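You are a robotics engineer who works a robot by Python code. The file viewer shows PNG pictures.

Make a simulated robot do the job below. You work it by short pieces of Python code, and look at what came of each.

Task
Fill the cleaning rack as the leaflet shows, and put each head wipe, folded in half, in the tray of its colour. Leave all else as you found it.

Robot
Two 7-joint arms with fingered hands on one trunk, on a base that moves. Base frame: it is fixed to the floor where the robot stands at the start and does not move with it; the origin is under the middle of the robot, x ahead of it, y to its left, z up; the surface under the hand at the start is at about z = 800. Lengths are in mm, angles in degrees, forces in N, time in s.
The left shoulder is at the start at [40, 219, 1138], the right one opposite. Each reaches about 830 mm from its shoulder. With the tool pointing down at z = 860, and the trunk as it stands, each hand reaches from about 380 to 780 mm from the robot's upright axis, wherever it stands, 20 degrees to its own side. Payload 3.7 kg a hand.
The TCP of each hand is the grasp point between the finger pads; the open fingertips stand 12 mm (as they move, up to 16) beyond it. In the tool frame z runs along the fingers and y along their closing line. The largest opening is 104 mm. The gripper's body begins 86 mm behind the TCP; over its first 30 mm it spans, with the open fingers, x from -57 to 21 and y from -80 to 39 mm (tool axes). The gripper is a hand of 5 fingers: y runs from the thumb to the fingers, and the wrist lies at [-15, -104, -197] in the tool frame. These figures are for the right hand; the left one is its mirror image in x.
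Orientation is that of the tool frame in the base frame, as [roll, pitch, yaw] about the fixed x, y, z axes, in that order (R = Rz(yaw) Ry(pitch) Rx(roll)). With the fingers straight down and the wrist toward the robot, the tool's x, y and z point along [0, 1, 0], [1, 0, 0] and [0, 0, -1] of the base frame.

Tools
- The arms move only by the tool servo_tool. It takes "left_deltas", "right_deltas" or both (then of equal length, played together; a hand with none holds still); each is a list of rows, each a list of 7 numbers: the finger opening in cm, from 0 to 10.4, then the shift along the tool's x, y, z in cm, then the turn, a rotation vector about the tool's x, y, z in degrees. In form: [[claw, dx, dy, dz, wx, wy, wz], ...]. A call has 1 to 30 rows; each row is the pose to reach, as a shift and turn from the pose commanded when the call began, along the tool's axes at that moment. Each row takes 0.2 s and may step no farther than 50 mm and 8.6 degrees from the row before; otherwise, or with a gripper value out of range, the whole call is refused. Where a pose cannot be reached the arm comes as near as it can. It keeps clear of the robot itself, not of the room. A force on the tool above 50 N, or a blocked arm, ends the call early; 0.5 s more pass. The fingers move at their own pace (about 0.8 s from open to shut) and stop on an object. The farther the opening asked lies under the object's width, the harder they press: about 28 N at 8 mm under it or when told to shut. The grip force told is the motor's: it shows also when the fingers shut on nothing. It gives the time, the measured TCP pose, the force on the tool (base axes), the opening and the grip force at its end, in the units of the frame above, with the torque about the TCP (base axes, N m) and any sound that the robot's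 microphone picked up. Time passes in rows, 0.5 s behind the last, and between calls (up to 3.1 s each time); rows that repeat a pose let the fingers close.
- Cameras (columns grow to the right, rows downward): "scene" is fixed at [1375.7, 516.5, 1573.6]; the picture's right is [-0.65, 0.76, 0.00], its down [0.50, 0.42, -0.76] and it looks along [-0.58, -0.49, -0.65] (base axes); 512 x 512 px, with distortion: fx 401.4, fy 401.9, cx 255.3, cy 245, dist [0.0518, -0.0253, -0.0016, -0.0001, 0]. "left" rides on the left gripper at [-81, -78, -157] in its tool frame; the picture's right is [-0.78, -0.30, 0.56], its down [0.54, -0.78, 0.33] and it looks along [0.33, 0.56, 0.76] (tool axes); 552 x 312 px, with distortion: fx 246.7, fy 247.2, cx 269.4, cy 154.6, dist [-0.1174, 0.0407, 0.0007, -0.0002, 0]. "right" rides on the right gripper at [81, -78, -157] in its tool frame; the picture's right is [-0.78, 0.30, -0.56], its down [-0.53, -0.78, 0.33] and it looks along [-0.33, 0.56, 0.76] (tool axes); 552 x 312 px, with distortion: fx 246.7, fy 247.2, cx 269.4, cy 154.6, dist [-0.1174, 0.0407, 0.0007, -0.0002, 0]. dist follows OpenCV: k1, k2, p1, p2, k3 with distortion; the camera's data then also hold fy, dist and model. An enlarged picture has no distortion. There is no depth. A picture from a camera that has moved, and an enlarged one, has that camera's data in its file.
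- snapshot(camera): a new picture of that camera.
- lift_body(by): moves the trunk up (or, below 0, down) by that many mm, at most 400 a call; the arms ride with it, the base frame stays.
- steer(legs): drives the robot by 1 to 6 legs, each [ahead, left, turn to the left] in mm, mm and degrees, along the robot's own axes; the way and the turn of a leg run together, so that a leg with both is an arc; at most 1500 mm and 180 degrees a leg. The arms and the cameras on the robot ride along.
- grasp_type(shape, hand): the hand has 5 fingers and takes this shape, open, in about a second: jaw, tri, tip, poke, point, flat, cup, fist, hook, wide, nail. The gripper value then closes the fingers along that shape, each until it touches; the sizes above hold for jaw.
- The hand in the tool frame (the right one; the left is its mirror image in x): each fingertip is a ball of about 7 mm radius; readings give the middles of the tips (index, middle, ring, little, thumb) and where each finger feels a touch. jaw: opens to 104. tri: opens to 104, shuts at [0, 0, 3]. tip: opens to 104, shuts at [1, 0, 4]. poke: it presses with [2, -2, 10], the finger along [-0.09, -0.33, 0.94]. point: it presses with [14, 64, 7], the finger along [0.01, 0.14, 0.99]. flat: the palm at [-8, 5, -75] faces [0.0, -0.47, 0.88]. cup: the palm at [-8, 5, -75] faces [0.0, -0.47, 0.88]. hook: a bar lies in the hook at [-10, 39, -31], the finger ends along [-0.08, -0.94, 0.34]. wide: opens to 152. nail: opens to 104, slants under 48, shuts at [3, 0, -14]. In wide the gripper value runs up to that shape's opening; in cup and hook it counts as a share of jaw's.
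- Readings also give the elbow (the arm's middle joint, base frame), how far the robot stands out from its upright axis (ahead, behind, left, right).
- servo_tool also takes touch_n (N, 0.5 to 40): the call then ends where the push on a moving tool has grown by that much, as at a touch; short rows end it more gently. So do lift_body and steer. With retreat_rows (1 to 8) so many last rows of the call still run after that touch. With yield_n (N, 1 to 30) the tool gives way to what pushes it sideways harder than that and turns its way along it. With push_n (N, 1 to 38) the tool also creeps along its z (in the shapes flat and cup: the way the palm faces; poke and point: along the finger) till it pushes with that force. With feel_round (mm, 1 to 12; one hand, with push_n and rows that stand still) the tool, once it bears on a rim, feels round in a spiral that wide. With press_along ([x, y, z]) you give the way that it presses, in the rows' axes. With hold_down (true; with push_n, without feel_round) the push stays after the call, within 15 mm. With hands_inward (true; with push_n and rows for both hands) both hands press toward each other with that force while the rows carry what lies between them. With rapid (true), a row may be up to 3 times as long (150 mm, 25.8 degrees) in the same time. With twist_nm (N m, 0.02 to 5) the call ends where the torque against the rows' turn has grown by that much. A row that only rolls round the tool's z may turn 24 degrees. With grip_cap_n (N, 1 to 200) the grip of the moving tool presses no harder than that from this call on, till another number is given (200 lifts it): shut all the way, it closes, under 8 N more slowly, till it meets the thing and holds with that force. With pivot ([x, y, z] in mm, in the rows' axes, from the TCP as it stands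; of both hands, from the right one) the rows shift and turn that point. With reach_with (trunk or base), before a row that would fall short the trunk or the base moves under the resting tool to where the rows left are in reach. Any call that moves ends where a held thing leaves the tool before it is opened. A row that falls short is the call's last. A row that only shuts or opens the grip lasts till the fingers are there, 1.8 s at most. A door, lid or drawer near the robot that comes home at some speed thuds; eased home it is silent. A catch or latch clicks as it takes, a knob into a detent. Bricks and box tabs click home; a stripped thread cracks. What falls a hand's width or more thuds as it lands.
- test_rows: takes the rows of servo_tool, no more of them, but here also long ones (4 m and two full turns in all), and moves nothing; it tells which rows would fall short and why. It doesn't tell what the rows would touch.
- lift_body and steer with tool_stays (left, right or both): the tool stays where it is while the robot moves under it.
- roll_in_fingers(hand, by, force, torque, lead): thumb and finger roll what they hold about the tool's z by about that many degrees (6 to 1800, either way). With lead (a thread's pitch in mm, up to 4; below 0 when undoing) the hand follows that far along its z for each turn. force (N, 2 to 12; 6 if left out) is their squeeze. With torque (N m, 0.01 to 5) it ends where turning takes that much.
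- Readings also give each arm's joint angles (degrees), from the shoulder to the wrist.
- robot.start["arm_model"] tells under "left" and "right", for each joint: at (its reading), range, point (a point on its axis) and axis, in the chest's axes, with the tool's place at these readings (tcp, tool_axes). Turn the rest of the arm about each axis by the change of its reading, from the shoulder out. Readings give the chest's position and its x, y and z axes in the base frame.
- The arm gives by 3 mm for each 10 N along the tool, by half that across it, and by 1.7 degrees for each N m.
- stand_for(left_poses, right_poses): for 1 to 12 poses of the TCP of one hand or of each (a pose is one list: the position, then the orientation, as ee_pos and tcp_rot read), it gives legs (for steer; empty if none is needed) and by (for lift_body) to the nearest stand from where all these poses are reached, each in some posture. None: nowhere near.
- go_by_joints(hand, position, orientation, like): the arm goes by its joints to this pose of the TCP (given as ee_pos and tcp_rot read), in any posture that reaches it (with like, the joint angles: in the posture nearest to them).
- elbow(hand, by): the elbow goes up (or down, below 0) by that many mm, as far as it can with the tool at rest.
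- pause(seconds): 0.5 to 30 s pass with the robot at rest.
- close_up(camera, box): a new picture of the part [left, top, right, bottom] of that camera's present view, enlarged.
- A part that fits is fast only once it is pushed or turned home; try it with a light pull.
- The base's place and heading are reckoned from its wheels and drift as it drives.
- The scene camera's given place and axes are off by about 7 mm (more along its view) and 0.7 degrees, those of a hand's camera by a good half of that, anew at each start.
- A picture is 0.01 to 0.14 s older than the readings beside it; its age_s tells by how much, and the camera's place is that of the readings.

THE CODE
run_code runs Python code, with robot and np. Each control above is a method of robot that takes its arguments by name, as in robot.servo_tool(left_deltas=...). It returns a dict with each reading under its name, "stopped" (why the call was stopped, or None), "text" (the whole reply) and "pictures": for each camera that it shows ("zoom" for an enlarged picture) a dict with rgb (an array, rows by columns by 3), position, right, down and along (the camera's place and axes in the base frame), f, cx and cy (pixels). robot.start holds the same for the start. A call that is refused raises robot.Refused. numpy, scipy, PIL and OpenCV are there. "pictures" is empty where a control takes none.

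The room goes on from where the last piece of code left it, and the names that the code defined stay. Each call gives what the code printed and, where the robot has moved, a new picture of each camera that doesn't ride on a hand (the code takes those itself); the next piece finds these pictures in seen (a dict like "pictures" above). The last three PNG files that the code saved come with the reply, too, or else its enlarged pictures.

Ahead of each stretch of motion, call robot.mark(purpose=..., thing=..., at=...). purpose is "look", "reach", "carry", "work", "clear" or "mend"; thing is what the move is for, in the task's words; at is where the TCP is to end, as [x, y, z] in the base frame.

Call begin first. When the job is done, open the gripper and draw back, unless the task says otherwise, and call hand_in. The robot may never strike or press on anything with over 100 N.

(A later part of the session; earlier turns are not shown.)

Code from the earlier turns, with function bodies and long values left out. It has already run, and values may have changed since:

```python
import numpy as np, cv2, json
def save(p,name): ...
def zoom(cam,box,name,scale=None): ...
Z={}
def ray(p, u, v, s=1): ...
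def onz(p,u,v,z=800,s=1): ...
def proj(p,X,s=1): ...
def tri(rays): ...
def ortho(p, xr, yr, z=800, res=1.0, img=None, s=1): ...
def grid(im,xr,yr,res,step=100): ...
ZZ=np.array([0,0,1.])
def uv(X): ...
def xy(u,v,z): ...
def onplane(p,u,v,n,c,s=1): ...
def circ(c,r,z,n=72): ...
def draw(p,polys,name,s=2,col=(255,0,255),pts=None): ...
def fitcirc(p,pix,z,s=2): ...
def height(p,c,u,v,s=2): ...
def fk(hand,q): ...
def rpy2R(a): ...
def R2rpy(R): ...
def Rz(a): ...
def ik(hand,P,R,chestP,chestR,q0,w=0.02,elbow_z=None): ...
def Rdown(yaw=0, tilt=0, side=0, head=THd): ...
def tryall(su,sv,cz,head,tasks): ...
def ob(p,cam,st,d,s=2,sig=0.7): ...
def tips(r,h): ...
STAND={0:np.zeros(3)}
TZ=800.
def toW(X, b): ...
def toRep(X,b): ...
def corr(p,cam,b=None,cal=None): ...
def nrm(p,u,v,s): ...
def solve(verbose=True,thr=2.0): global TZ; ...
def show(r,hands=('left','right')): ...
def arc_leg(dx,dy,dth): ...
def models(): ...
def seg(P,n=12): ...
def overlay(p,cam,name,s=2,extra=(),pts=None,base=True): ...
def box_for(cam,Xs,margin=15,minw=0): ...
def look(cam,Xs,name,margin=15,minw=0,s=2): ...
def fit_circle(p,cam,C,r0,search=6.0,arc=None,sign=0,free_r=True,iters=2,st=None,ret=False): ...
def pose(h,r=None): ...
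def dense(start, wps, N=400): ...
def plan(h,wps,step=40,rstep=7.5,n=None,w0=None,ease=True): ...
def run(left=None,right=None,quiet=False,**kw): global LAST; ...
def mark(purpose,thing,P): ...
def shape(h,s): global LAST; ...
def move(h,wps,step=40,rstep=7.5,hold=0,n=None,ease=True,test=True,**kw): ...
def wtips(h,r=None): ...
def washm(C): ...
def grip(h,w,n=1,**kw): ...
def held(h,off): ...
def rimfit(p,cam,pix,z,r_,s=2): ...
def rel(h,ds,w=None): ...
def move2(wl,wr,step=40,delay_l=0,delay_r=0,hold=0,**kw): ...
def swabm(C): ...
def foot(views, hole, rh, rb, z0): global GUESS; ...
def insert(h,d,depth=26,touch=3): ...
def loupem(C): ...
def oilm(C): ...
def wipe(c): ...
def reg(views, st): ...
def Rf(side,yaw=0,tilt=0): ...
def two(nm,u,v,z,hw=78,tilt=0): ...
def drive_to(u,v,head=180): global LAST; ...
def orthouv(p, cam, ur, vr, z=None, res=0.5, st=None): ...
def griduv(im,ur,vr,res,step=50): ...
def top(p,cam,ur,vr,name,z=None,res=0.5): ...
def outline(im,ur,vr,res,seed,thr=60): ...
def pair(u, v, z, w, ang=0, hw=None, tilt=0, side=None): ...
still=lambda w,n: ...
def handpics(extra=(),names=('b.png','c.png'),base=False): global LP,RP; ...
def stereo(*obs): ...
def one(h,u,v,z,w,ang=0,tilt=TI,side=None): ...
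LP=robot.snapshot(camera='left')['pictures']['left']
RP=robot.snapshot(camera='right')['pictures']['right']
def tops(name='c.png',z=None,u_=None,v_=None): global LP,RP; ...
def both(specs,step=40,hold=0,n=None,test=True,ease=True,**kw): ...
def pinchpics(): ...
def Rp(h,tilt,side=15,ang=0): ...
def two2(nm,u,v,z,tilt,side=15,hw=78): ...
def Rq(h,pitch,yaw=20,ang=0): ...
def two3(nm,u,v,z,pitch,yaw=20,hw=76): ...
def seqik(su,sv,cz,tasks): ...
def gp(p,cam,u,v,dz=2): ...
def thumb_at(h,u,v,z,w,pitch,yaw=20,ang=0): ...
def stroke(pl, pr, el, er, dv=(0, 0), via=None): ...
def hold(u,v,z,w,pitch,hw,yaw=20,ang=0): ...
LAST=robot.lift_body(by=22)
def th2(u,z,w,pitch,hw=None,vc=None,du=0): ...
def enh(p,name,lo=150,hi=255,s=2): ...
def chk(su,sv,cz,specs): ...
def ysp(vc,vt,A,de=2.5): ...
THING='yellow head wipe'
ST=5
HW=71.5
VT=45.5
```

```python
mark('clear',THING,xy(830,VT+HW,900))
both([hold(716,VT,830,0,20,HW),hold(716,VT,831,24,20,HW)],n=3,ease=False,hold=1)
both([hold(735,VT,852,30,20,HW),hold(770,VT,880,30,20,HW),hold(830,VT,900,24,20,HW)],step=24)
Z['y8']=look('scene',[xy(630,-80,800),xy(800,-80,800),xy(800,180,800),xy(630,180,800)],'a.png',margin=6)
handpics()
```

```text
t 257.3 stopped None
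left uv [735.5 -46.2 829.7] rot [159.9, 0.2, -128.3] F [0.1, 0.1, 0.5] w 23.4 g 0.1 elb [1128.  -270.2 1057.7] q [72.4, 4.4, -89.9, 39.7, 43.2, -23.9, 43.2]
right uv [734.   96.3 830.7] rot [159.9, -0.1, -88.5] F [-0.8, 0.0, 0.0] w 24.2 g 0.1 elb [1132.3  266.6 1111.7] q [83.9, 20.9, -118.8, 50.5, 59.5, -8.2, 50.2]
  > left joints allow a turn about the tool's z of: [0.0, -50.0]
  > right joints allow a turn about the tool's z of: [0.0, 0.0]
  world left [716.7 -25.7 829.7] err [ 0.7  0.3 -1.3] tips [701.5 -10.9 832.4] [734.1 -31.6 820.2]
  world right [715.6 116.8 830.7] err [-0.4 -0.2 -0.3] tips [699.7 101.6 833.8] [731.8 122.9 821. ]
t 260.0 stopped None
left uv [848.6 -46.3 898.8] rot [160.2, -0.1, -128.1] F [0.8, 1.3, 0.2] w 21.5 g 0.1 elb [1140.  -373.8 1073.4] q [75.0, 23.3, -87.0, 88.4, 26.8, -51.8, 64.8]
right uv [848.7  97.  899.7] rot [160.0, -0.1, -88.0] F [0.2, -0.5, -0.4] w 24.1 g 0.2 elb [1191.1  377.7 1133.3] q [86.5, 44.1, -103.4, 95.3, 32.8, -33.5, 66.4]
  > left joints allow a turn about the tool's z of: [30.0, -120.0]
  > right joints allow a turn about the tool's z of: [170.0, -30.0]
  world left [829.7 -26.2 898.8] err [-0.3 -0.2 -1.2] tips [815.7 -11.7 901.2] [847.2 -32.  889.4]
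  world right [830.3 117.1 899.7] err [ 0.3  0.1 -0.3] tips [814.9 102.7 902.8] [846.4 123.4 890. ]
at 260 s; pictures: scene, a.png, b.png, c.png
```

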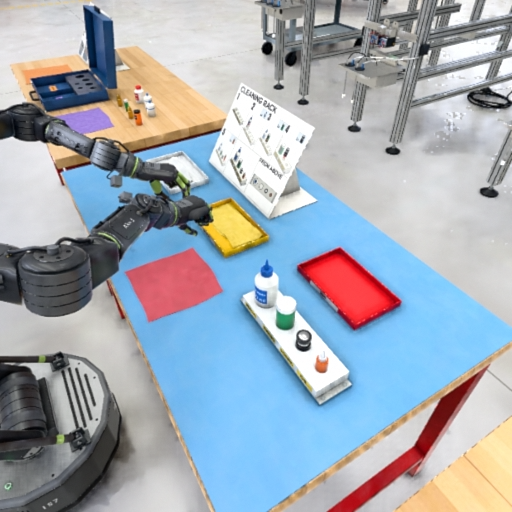

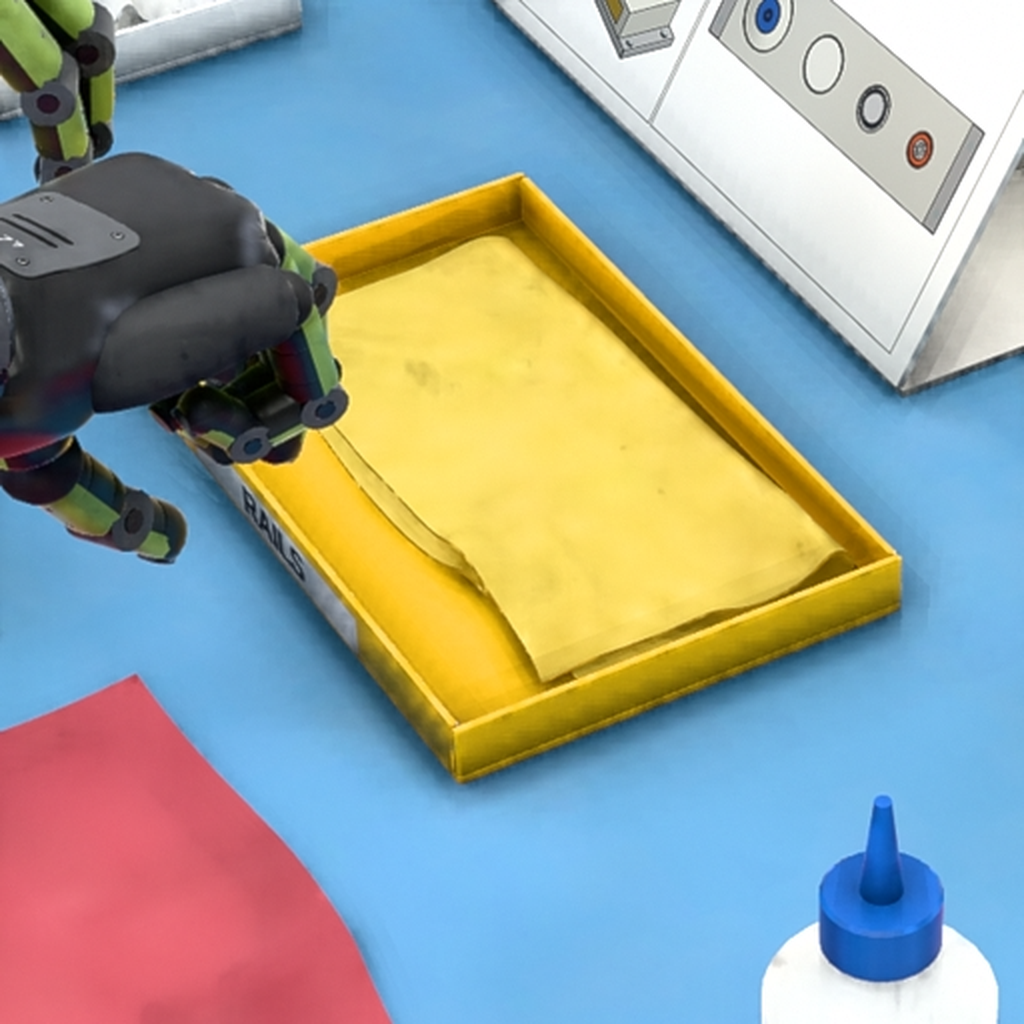

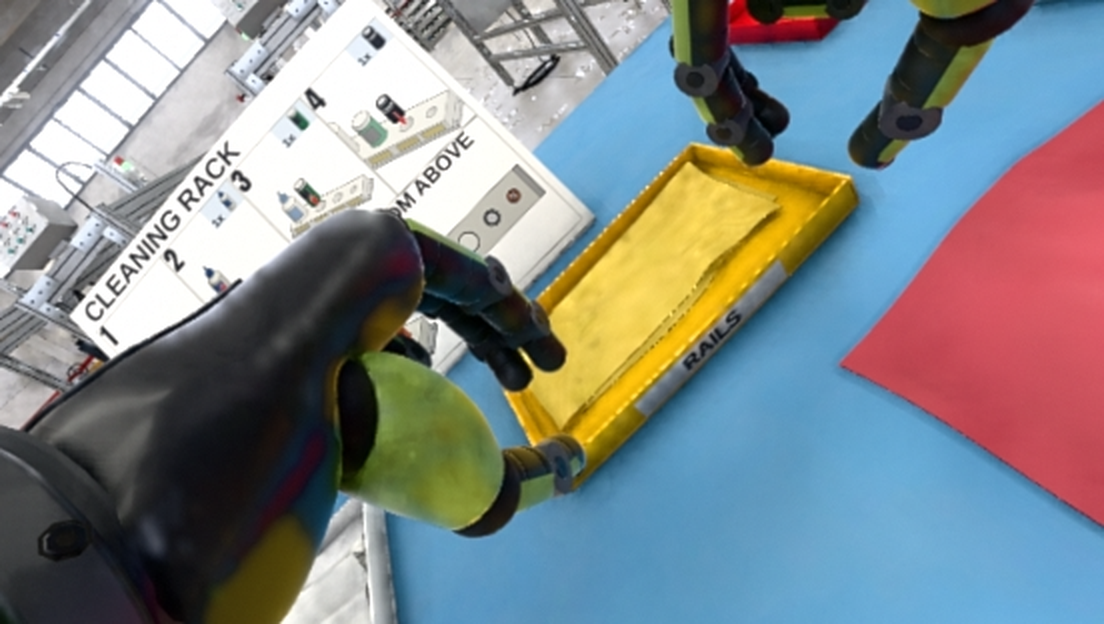

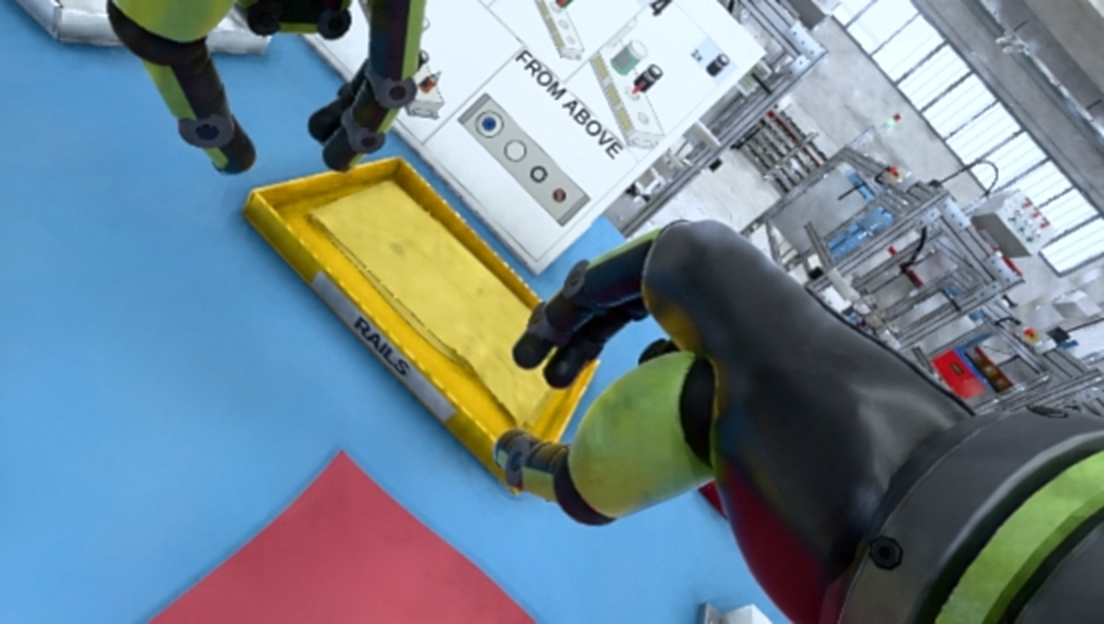

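```python
THING='red head wipe'
mark('reach',THING,xy(830,275,900))
drive_to(1448,128)
STAND[6]=STAND[ST].copy(); ST=6
handpics(base=True)
Z['r0']=zoom('scene',[0,200,260,460],'a.png',2)
```

```text
leg [1.9350229731870636, -156.09928178309053, 0.0]
t 262.0 stopped None
left uv [847.6 113.2 899.8] rot [160.2, -0.2, -128.1] F [-0.1, -0.6, 1.1] w 21.5 g 0.1 elb [1140.6 -215.9 1075. ] q [75.0, 23.3, -87.0, 88.5, 26.8, -51.9, 64.8]
right uv [848.5 256.8 898.5] rot [160.3, -0.1, -87.9] F [-0.6, -0.3, 0.3] w 24.1 g 0.1 elb [1191.5  535.  1132.4] q [86.8, 43.9, -103.7, 95.1, 33.6, -33.4, 66.0]
chest [1447.3  130.  1149.4] [1431.2, -354.6, 161.6]
at 262 s; pictures: scene, b.png, c.png, a.png
```

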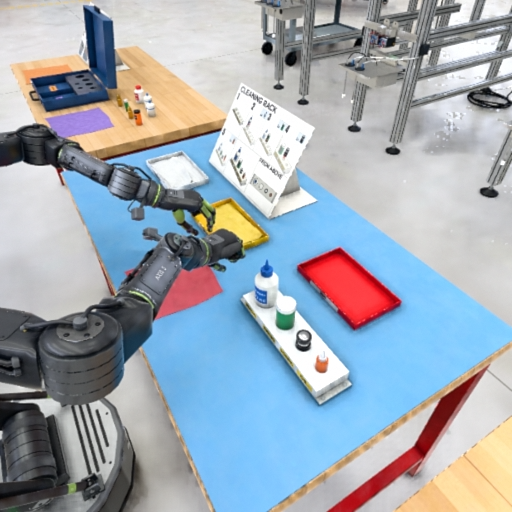

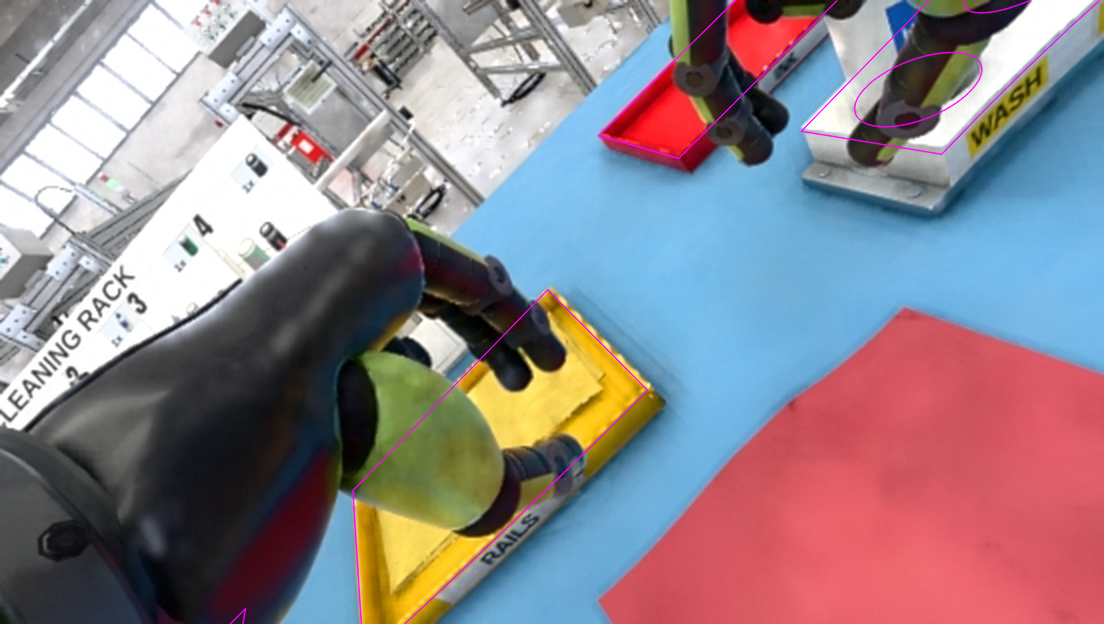

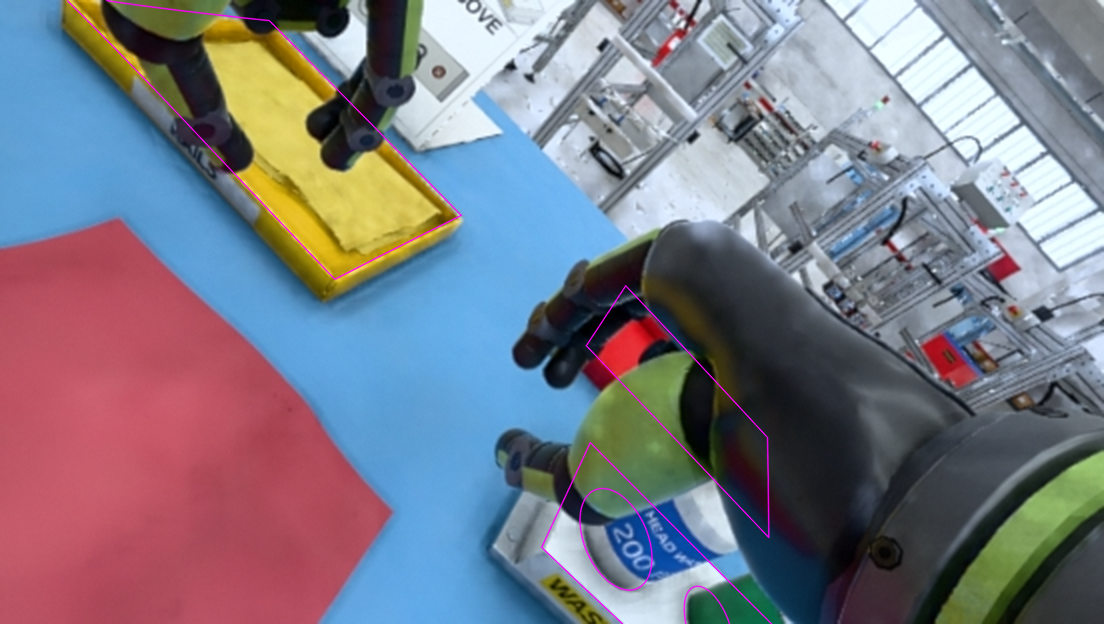

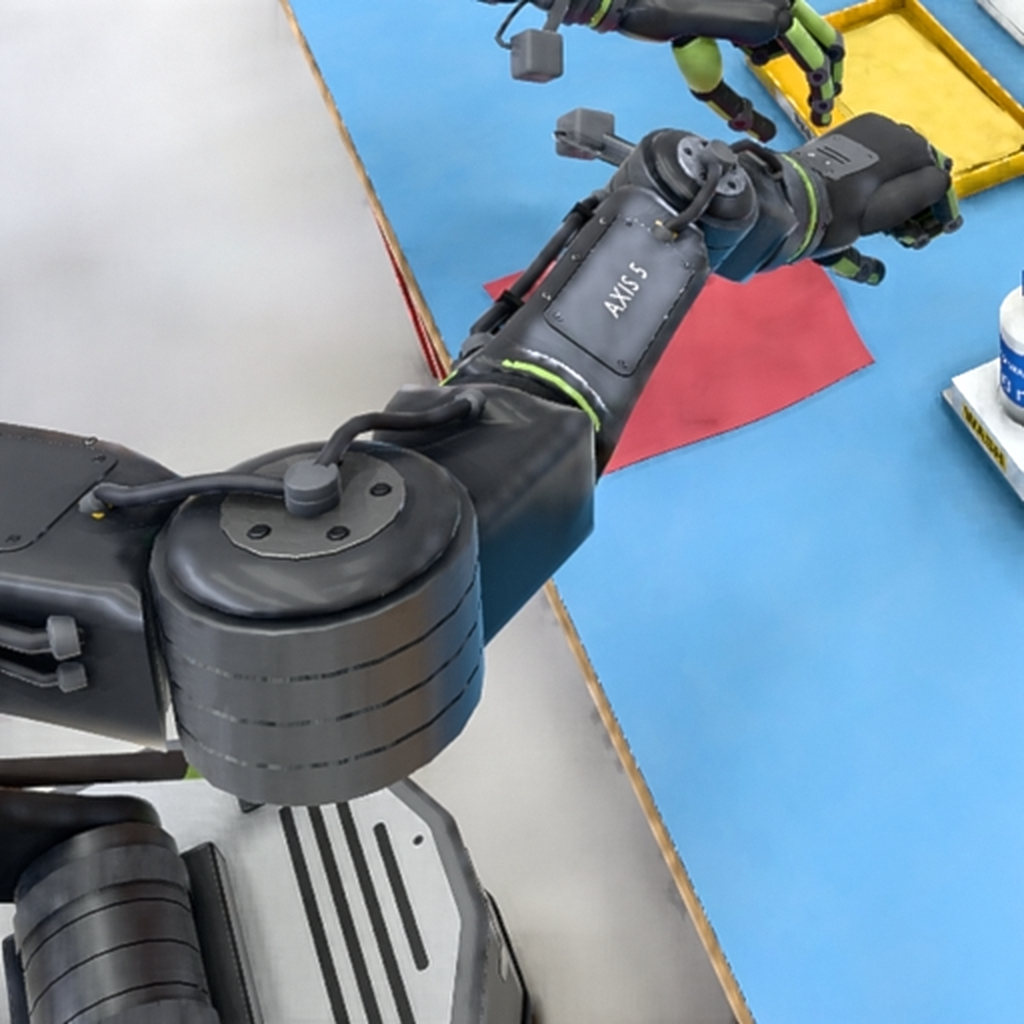

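```python
reg([(LP,'left',{'ytFL':(652,390),'ytNL':(553,290),'rtNR':(600,135),'rtFR':(684,159),'rNL':(904,308),'rNR':(598,600),'kNR':(805,130),'kFR':(945,154)}),
     (RP,'right',{'ytFL':(333,281),'ytNL':(461,216),'rNR':(120,218),'rNL':(393,512),'kFR':(543,547)})],6)
print(stereo((LP,'left',904,308),(RP,'right',393,512)),stereo((LP,'left',598,600),(RP,'right',120,218)))
pl=(1004,97); pr=(1006,243)
stroke(pl,pr,1078,1079,dv=(-2,2))
ds=[ZZ*1,ZZ*3,ZZ*6,ZZ*13]
run(left=rel('left',ds),right=rel('right',ds))
print([uv(wtips(h)[4]) for h in('left','right')])
handpics()
Z['r1']=look('scene',[xy(880,50,800),xy(1130,50,780),xy(1130,290,780),xy(880,290,800)],'a.png',margin=8)
```

```text
stand 6 [-11.86  24.12  -0.06] res [1.48 3.44 0.87 3.39 2.17 1.44 0.89 0.8  1.16 0.64 0.7  0.98 1.41]
(array([847.3, 273.4, 800.5]), [0.6, 0.6]) (array([842.9,  75.3, 799.3]), [0.4, 0.4])
t 264.0 stopped None
left uv [1014.3   79.9  820.2] rot [164.8, 0.0, -128.1] F [0.4, -0.8, -0.4] w 7.5 g 0.0 elb [1190.5 -273.7 1020.8] q [62.1, 35.3, -93.1, 119.3, 9.3, -68.2, 79.4]
right uv [1016.7  219.9  821.6] rot [165.0, 0.2, -88.3] F [0.1, 0.5, -0.2] w 10.0 g 0.5 elb [1221.7  556.6 1074.9] q [72.2, 49.1, -104.9, 124.0, 8.9, -56.8, 84.5]
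  > left joints allow a turn about the tool's z of: [70.0, -60.0]
  > right joints allow a turn about the tool's z of: [110.0, -60.0]
  world left [995.3  98.7 820.2] err [ 0.6 -1.6 -0.5] tips [988.6 109.  819. ] [1000.8   97.4  816.2]
  world right [997.9 238.7 821.6] err [ 1.1 -1.   0.9] tips [993.3 229.1 822.1] [1002.   239.1  820.6]
[1000.8   97.4  816.2] [1002.   239.1  820.6]
t 266.5 stopped None
left uv [1084.7   79.   812.9] rot [163.8, 0.2, -128.1] F [-6.2, 3.4, 11.9] w 9.0 g 0.1 elb [1211.  -281.2  990.8] q [54.2, 36.4, -95.0, 130.1, -1.4, -78.1, 82.2]
right uv [1087.1  224.3  812.5] rot [164.2, 0.4, -88.5] F [-8.2, 2.7, 13.6] w 8.3 g 0.0 elb [1252.5  573.4 1053. ] q [62.9, 53.3, -105.3, 135.4, -3.4, -65.7, 87.3]
  > left_touch: [-, -, -, -, [-4.5, -8.4, 10.3]]
  > right_touch: [-, -, -, -, [4.4, -8.2, 11.4]]
  > left joints allow a turn about the tool's z of: [80.0, -70.0]
  > right joints allow a turn about the tool's z of: [60.0, -70.0]
left thumb [1069.9   96.4  809.7]
right thumb [1072.9  245.1  809.7]
t 267.9 stopped None
left uv [1088.5   77.4  820. ] rot [164.7, 0.1, -128.0] F [-0.2, 0.9, 1.0] w 10.3 g 0.0 elb [1210.6 -277.6  990.3] q [54.7, 36.4, -94.3, 131.6, 0.6, -79.6, 81.4]
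right uv [1093.6  225.4  817.1] rot [165.0, 0.2, -88.4] F [-0.5, 0.6, 0.0] w 9.2 g 0.0 elb [1253.7  575.5 1053.4] q [63.7, 53.9, -104.9, 136.9, -1.1, -66.5, 86.3]
  > left joints allow a turn about the tool's z of: [80.0, -70.0]
  > right joints allow a turn about the tool's z of: [80.0, -60.0]
[array([1080.3,   92. ,  813.4]), array([1085.1,  248. ,  810.7])]
at 268 s; pictures: scene, b.png, c.png, a.png
```

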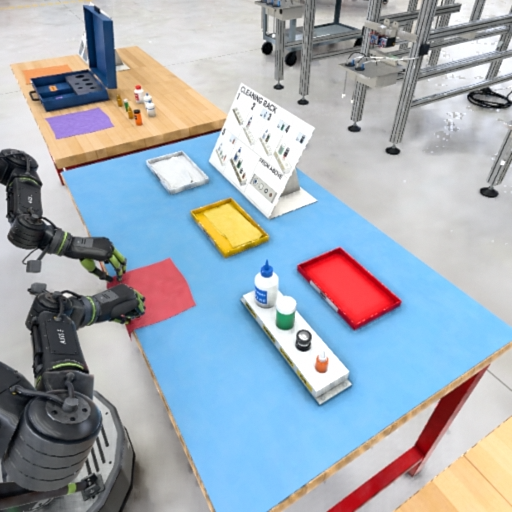

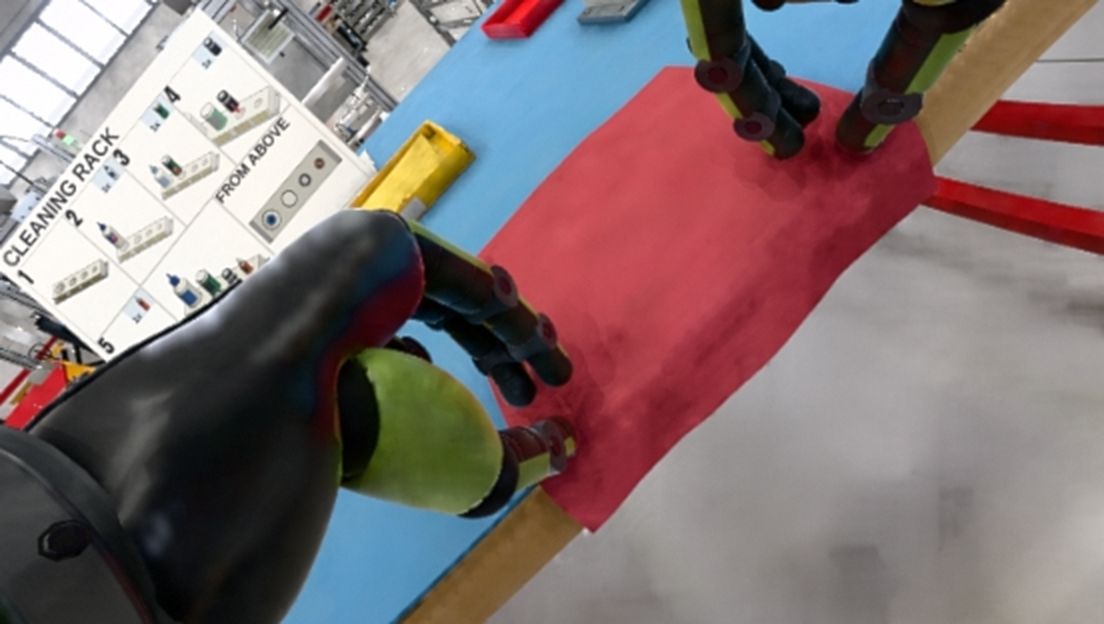

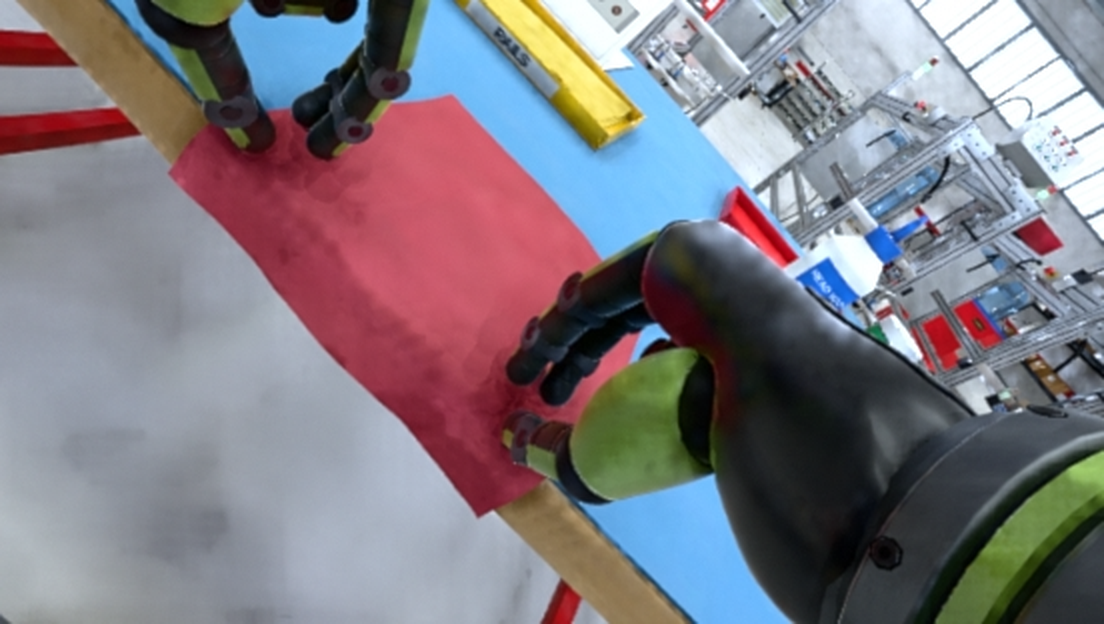

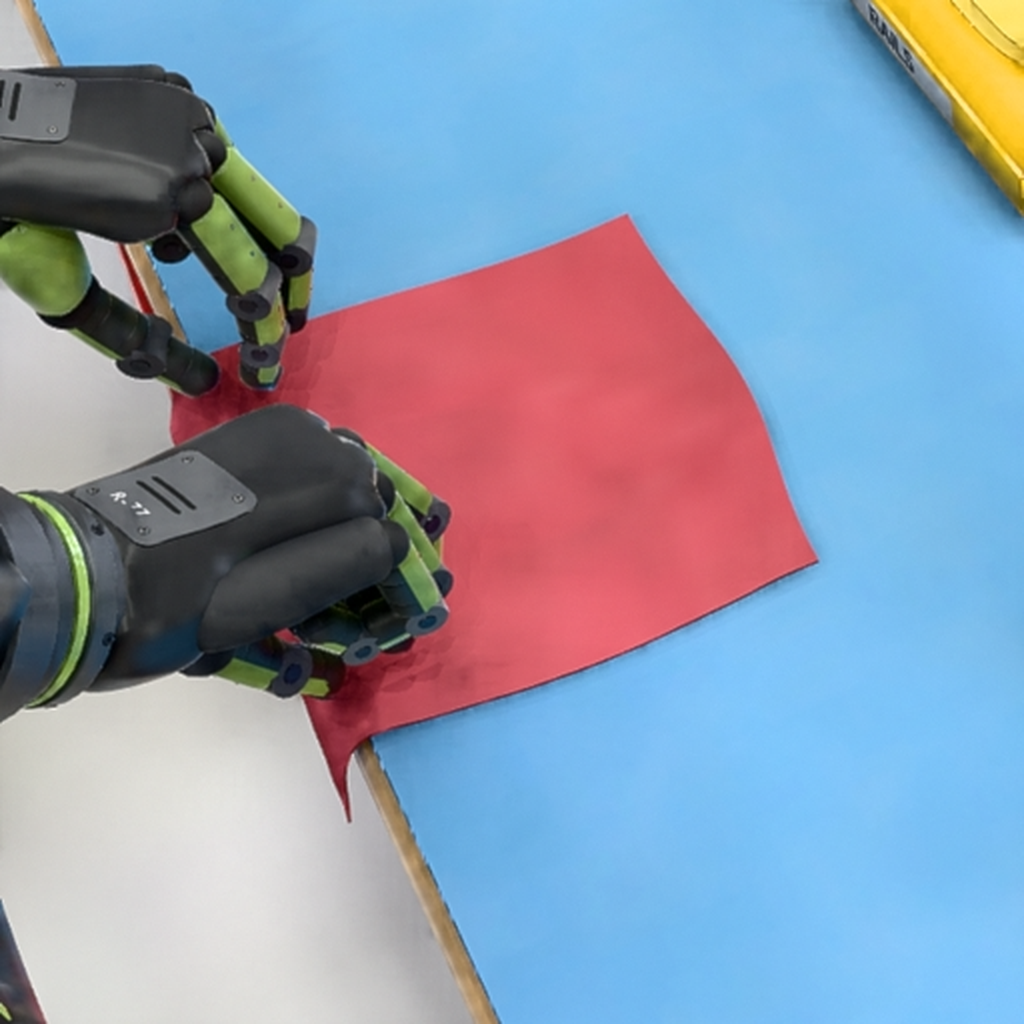

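```python
print('right corner',stereo((RP,'right',478,518),(Z['r1'],'scene',349,825)),stereo((LP,'left',934,192),(RP,'right',478,518),(Z['r1'],'scene',349,825)))
print('left corner',stereo((LP,'left',593,532),(RP,'right',168,173)))
print('far',gp(Z['r1'],'scene',627,214),gp(Z['r1'],'scene',818,562),gp(LP,'left',667,66),gp(RP,'right',454,95))
print('edge',[gp(LP,'left',*p,dz=0) for p in [(538,487),(402,620),(1000,15)]],[gp(RP,'right',*p,dz=0) for p in [(548,480),(685,620),(208,120),(98,3)]],gp(Z['r1'],'scene',372,738,dz=0))
print('mid',stereo((LP,'left',838,277),(RP,'right',392,412)),stereo((LP,'left',683,437),(RP,'right',262,272)))
```

```text
right corner (array([1096.3,  268.2,  761.8]), [1.0, 1.0]) (array([1095.5,  268.1,  762.3]), [1.8, 0.3, 1.8])
left corner (array([1098.1,   74.5,  776. ]), [0.6, 0.6])
far [917.4  82.4 801.4] [928.8 280.  801.4] [926.1 281.  801.4] [917.1  84.2 801.4]
edge [array([1081.3,   73.1,  799.4]), array([1081.2,   -8.8,  799.4]), array([1085.7,  321.8,  799.4])] [array([1083.8,  272. ,  799.4]), array([1085. ,  360.6,  799.4]), array([1084.6,   72.4,  799.4]), array([1085. ,    7.7,  799.4])] [1082.1  270.4  799.4]
mid (array([1100.6,  208.3,  781.6]), [0.9, 0.9]) (array([1087.5,  124.9,  762.2]), [0.6, 0.6])
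at 268 s; pictures: none, as the robot has not moved
```

```python
VC=171; HW=72
sp=[th2(1105,822,20,28),th2(1123,797,30,42),th2(1120,765,54,55),th2(1110,750,60,61)]
sp2=[th2(1099,749,60,62),th2(1091,751,60,62),th2(1091,756,60,62),th2(1093.3,762,60,62,du=-1.8),th2(1098,769,56,61,du=-4),th2(1101.5,779,48,59,du=-4.5),th2(1101.5,792,40,56,du=-4)]
chk(1447,130,1150,[('a',s) for s in sp+sp2[-1:]])
mark('reach',THING,sp2[-1][1][0])
both(sp,step=22)
both(sp2,step=9)
handpics()
Z['r2']=look('scene',[xy(980,50,800),xy(1150,50,760),xy(1150,290,760),xy(980,290,800)],'a.png',margin=8)
```

```text
a        | l e0,0 q[  48   37 -101  136  -24  -82   86] m8@3 el[1215 -265  971] | r e0,0 q[  54   56 -108  140  -28  -70   94] m4@3 el[1257  601 1032]
a        | l e0,0 q[  40   37 -110  129  -52  -82   96] m15@3 el[1243 -266  946] | r e0,0 q[  44   54 -114  133  -59  -74  106] m11@3 el[1277  597 1001]
a        | l e0,0 q[  37   35 -114  116  -71  -85  108] m28@3 el[1250 -254  930] | r e0,0 q[  39   49 -117  119  -77  -81  118] m25@3 el[1278  578  974]
a        | l e0,0 q[  36   32 -115  108  -77  -87  115] m28@5 el[1251 -244  923] | r e0,0 q[  37   46 -117  111  -83  -84  124] m30@2 el[1275  566  961]
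a        | l e0,0 q[  41   36 -113  118  -68  -83  108] m26@3 el[1240 -259  943] | r e0,0 q[  42   51 -116  122  -76  -80  117] m22@3 el[1274  584  985]
t 271.0 stopped None
left uv [1114.4   84.7  781.9] rot [119.3, 0.0, -128.4] F [0.6, 0.1, -0.7] w 58.6 g 0.1 elb [1279.6 -264.2  920.2] q [34.4, 33.1, -112.0, 107.7, -78.2, -84.3, 114.2]
right uv [1112.6  222.7  784.4] rot [118.9, -0.1, -88.2] F [-0.4, 0.1, 0.1] w 57.8 g 0.1 elb [1308.7  551.7  959.1] q [35.2, 47.6, -112.5, 111.0, -84.6, -81.0, 124.4]
  > left joints allow a turn about the tool's z of: [270.0, -160.0]
  > right joints allow a turn about the tool's z of: [190.0, -250.0]
  world left [1095.4  103.4  781.9] err [-0.2  1.2 -1.9] tips [1079.   119.2  812.1] [1110.1   97.7  747.7]
  world right [1093.8  241.4  784.4] err [-1.8  1.7  0.6] tips [1076.7  226.1  814.7] [1108.3  246.7  750.2]
t 273.7 stopped None
left uv [1104.1   81.3  816.6] rot [124.1, 0.0, -128.4] F [-0.2, 0.2, 0.5] w 38.1 g 0.2 elb [1269.  -281.6  939.9] q [38.5, 36.6, -109.9, 118.2, -69.5, -81.1, 106.8]
right uv [1112.9  220.3  816.4] rot [124.1, 0.2, -88.4] F [0.4, -0.1, -0.2] w 39.3 g 0.1 elb [1311.3  568.9  981.8] q [37.7, 52.2, -110.8, 122.2, -77.2, -76.1, 116.2]
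  > left joints allow a turn about the tool's z of: [200.0, -160.0]
  > right joints allow a turn about the tool's z of: [180.0, -110.0]
  world left [1085.1  100.   816.6] err [-0.5 -1.3  0.5] tips [1070.2  114.4  837.7] [1097.7   96.6  791.8]
  world right [1094.1  239.   816.4] err [ 0.4 -1.7  0.3] tips [1079.8  224.4  836.3] [1105.4  243.5  791.2]
at 274 s; pictures: scene, b.png, c.png, a.png
```

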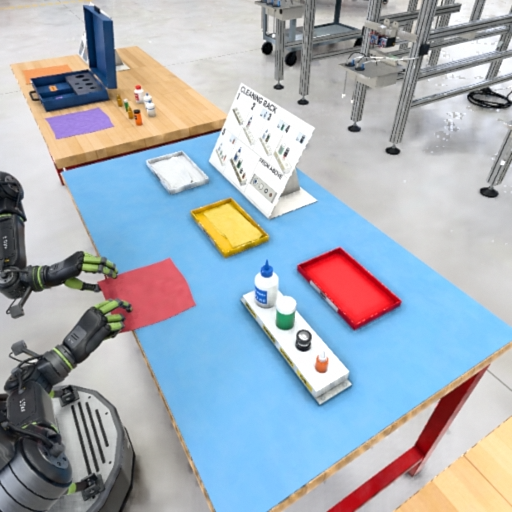

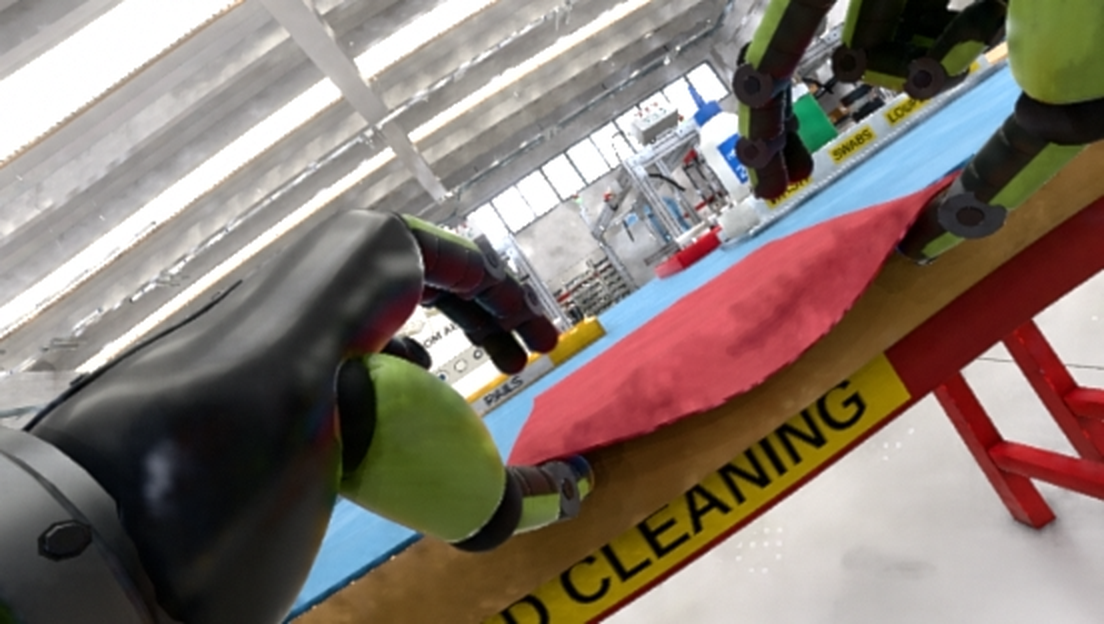

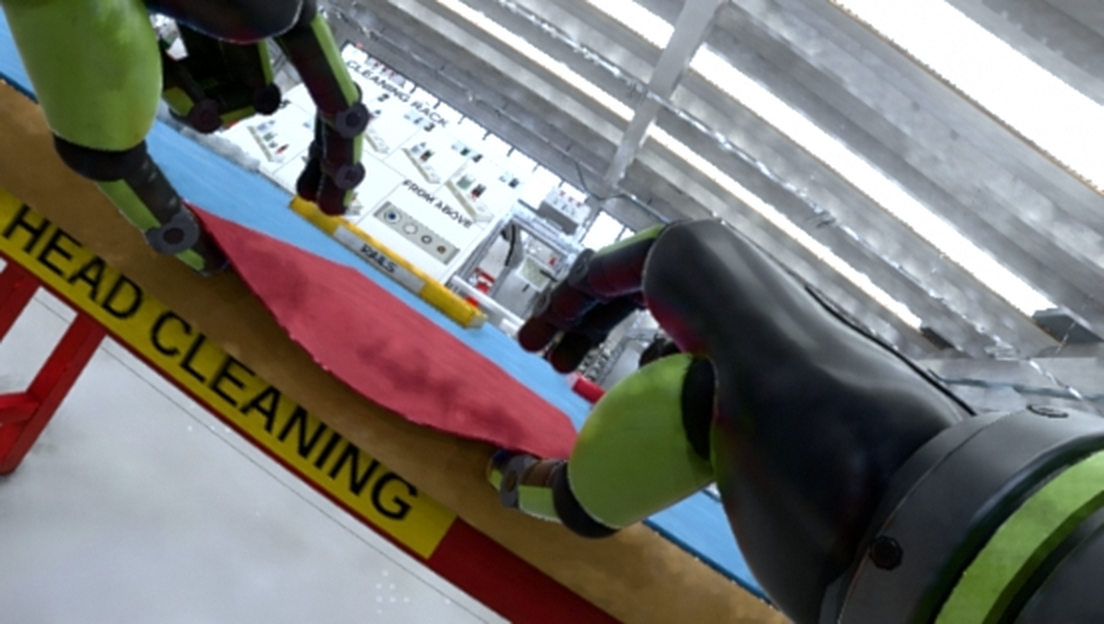

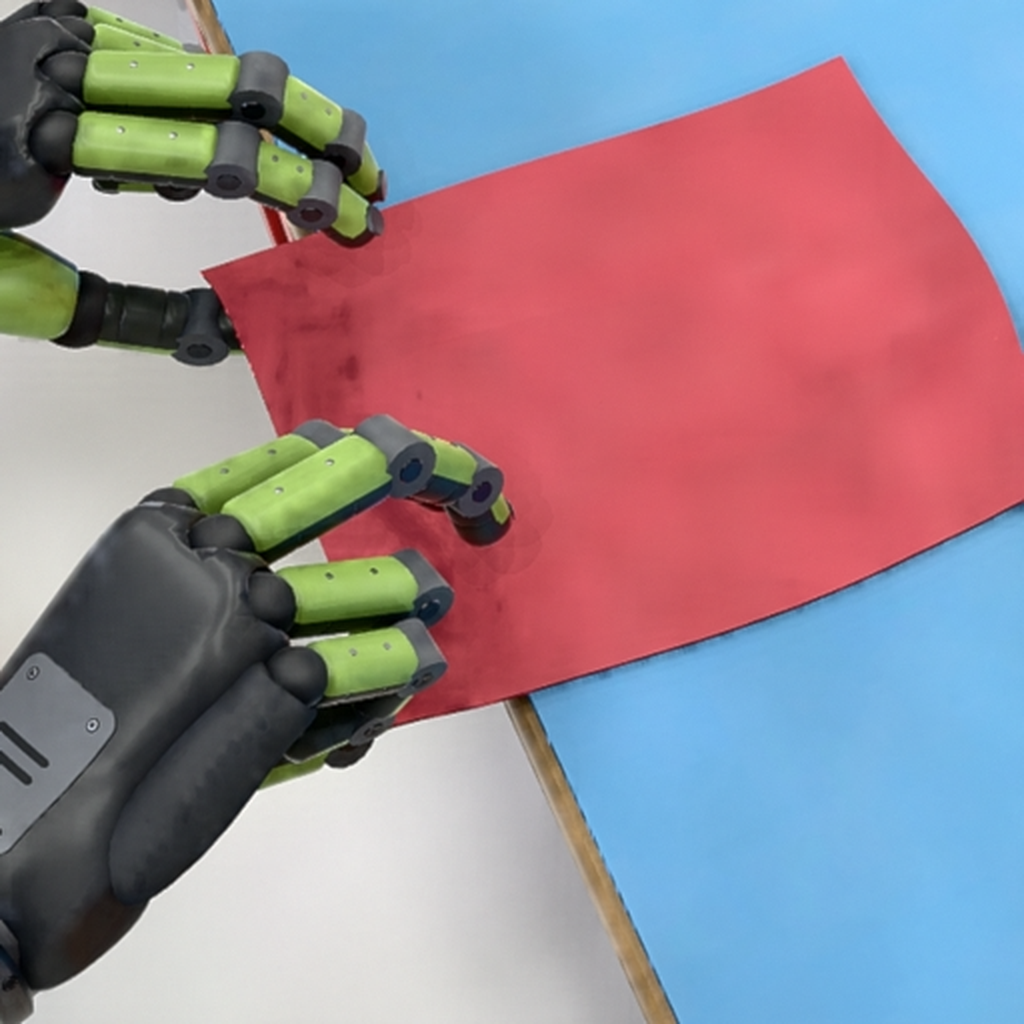

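```python
print(stereo((RP,'right',186,202),(Z['r2'],'scene',202,272)))
mark('reach',THING,th2(1101.5,801,0,50,du=-4)[1][0])
both([th2(1101.5,798,15,52,71,du=-4),th2(1101.5,801,0,50,71,du=-4)],n=3,ease=False,hold=4)
print(LAST['stands out'],uv(toW(LAST['chest position'],STAND[ST])))
Z['b0']=zoom('scene',[0,350,162,512],'a.png',2)
handpics()
```

```text
(array([1114. ,   83.7,  807.2]), [4.3, 4.3])
t 275.6 stopped None
left uv [1114.4   82.2  807.9] rot [129.6, 0.1, -128.3] F [0.0, -0.1, 0.4] w 0.1 g 27.7 elb [1272.6 -287.1  939.4] q [38.1, 37.1, -109.3, 121.3, -63.7, -80.3, 103.2]
right uv [1121.5  226.9  808.1] rot [130.1, -0.3, -88.3] F [0.1, -0.2, -0.1] w 0.0 g 24.4 elb [1311.3  572.9  987.8] q [39.2, 54.0, -112.2, 125.5, -71.3, -74.2, 114.1]
  > left_mean force: [-0.02, -0.03, 0.04]
  > right_mean force: [0.27, -0.08, -0.02]
  > left joints allow a turn about the tool's z of: [190.0, -150.0]
  > right joints allow a turn about the tool's z of: [160.0, -100.0]
  world left [1095.4  100.9  807.9] err [-0.   2.1 -0.4] tips [1094.4  112.   807.4] [1095.6  100.9  799.6]
  world right [1102.6  245.6  808.1] err [-0.8  2.4 -0.2] tips [1102.   235.9  807.1] [1105.5  246.1  799.2]
[378.0, 352.0, 466.0, 535.0] [1451.9  128.  1150.1]
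at 276 s; pictures: scene, a.png, b.png, c.png
```

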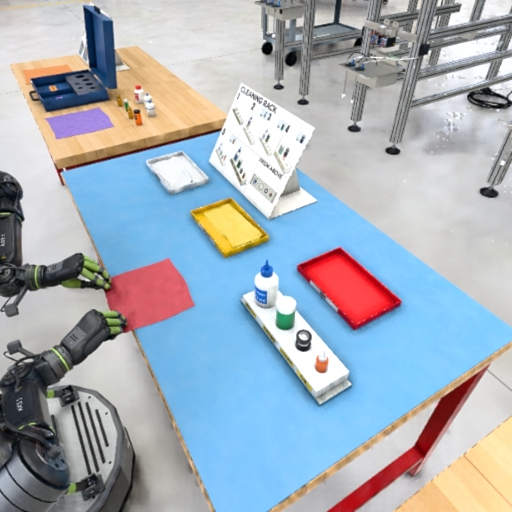

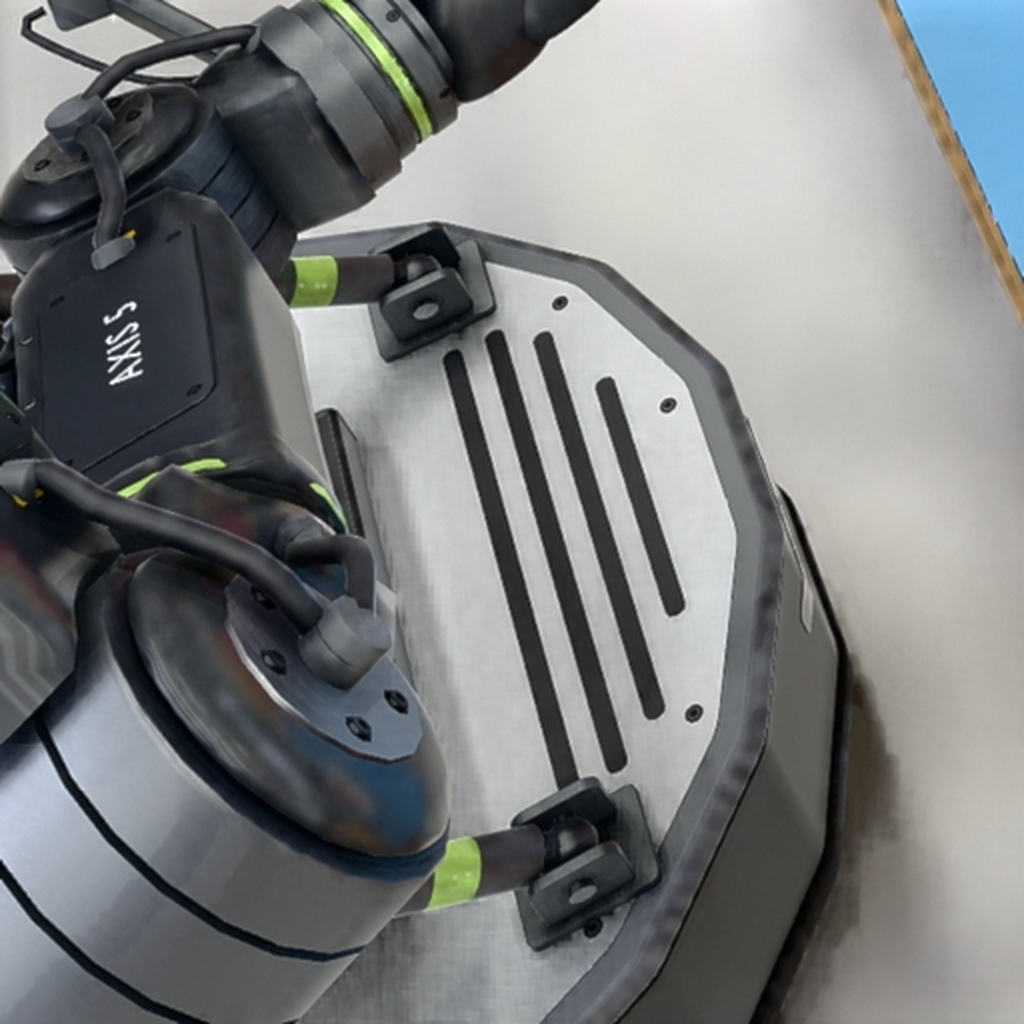

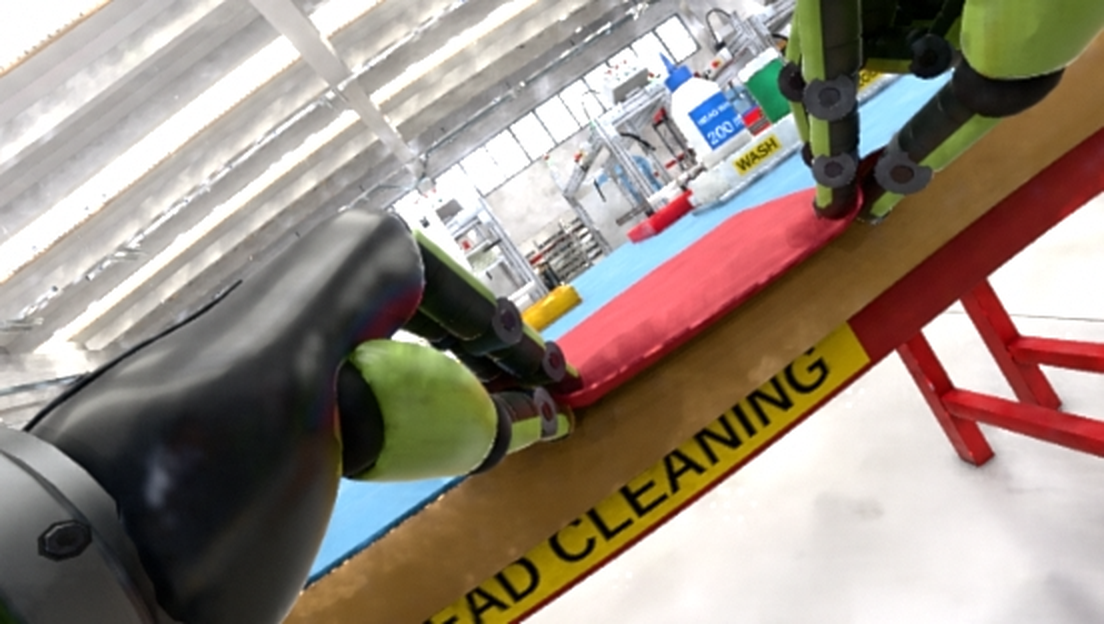

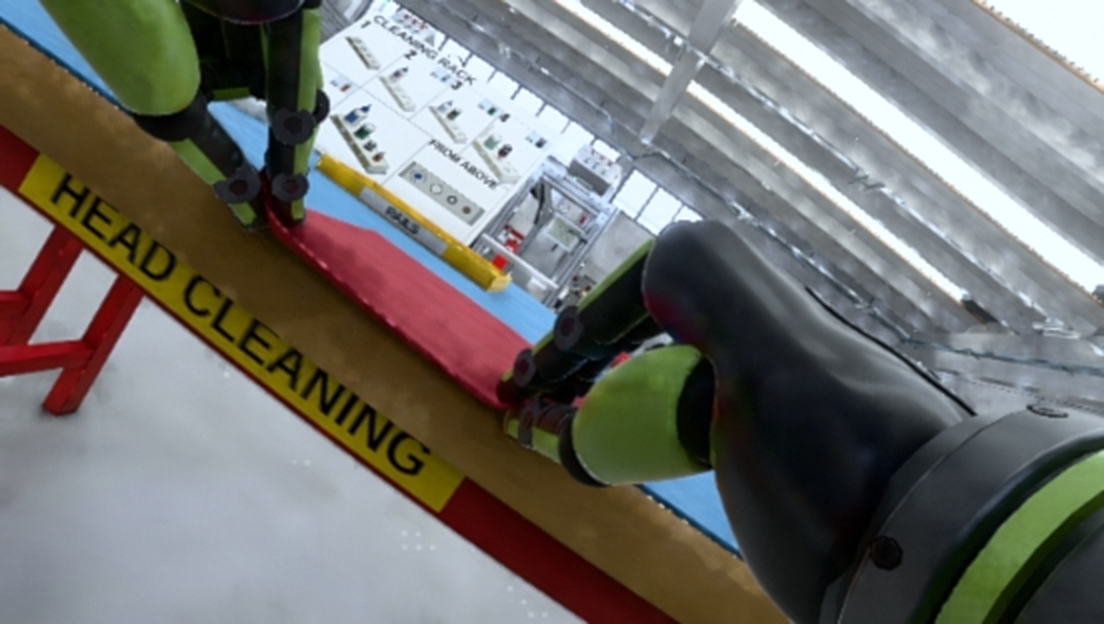

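```python
q=corr(Z['b0'],'scene',STAND[ST])
x,y,hd=LAST['robot x, y, heading']; ax=uv(toW([x,y,0],STAND[ST])); print('axis',ax,'scene cam',uv(q['position']))
for z in (200,240,280,320):
    a,b=uv(onz(q,560,302,z,2)),uv(onz(q,593,929,z,2)); c,d=uv(onz(q,668,405,z,2)),uv(onz(q,694,713,z,2)); print(z,a,b,(a+b)/2,(c+d)/2)
for z in (240,280):
  print('deck rim',z,[np.round(uv(onz(q,*p,z-15,2))[:2]-ax[:2]) for p in [(440,224),(605,263),(720,363),(780,515),(768,735),(660,975)]])
for z in (20,60):
  print('skirt',z,[np.round(uv(onz(q,*p,z,2))[:2]-ax[:2]) for p in [(783,487),(852,655),(838,850),(770,1020)]])
ql=corr(LP,'left',STAND[ST])
print('leg foot',[uv(onz(ql,*p,0,2)) for p in [(977,466),(994,455),(962,458)]])
s=seen['scene'] if 'scene' in seen else None
print('far leg',[uv(onz(ql,*p,0,2)) for p in [(1062,408)]])
Z['leg']=zoom('left',[430,120,552,250],'a.png',2)
```

```text
axis [1451.3  131.     0. ] scene cam [1140.6  916.5 1565.4]
200 [1268.1  -31.3  200. ] [1335.7  297.3  200. ] [1301.9  133.   200. ] [1250.   143.5  200. ]
240 [1264.4   -3.5  240. ] [1330.   315.4  240. ] [1297.2  156.   240. ] [1246.8  166.1  240. ]
280 [1260.6   24.2  280. ] [1324.3  333.6  280. ] [1292.4  178.9  280. ] [1243.6  188.7  280. ]
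320 [1256.9   52.   320. ] [1318.5  351.7  320. ] [1287.7  201.9  320. ] [1240.4  211.4  320. ]
deck rim 240 [array([-139., -229.]), array([-213., -155.]), array([-251.,  -63.]), array([-253.,   35.]), array([-214.,  137.]), array([-140.,  213.])]
deck rim 280 [array([-144., -198.]), array([-216., -127.]), array([-253.,  -38.]), array([-255.,   57.]), array([-217.,  156.]), array([-145.,  230.])]
skirt 20 [array([-251.,  -96.]), array([-254.,   20.]), array([-214.,  116.]), array([-158.,  176.])]
skirt 60 [array([-252.,  -73.]), array([-256.,   40.]), array([-217.,  133.]), array([-162.,  191.])]
leg foot [array([382.7, 684.6,   0. ]), array([387. , 725.5,   0. ]), array([343.1, 689.9,   0. ])]
far leg [array([395.8, 895.5,   0. ])]
at 276 s; pictures: a.png
```

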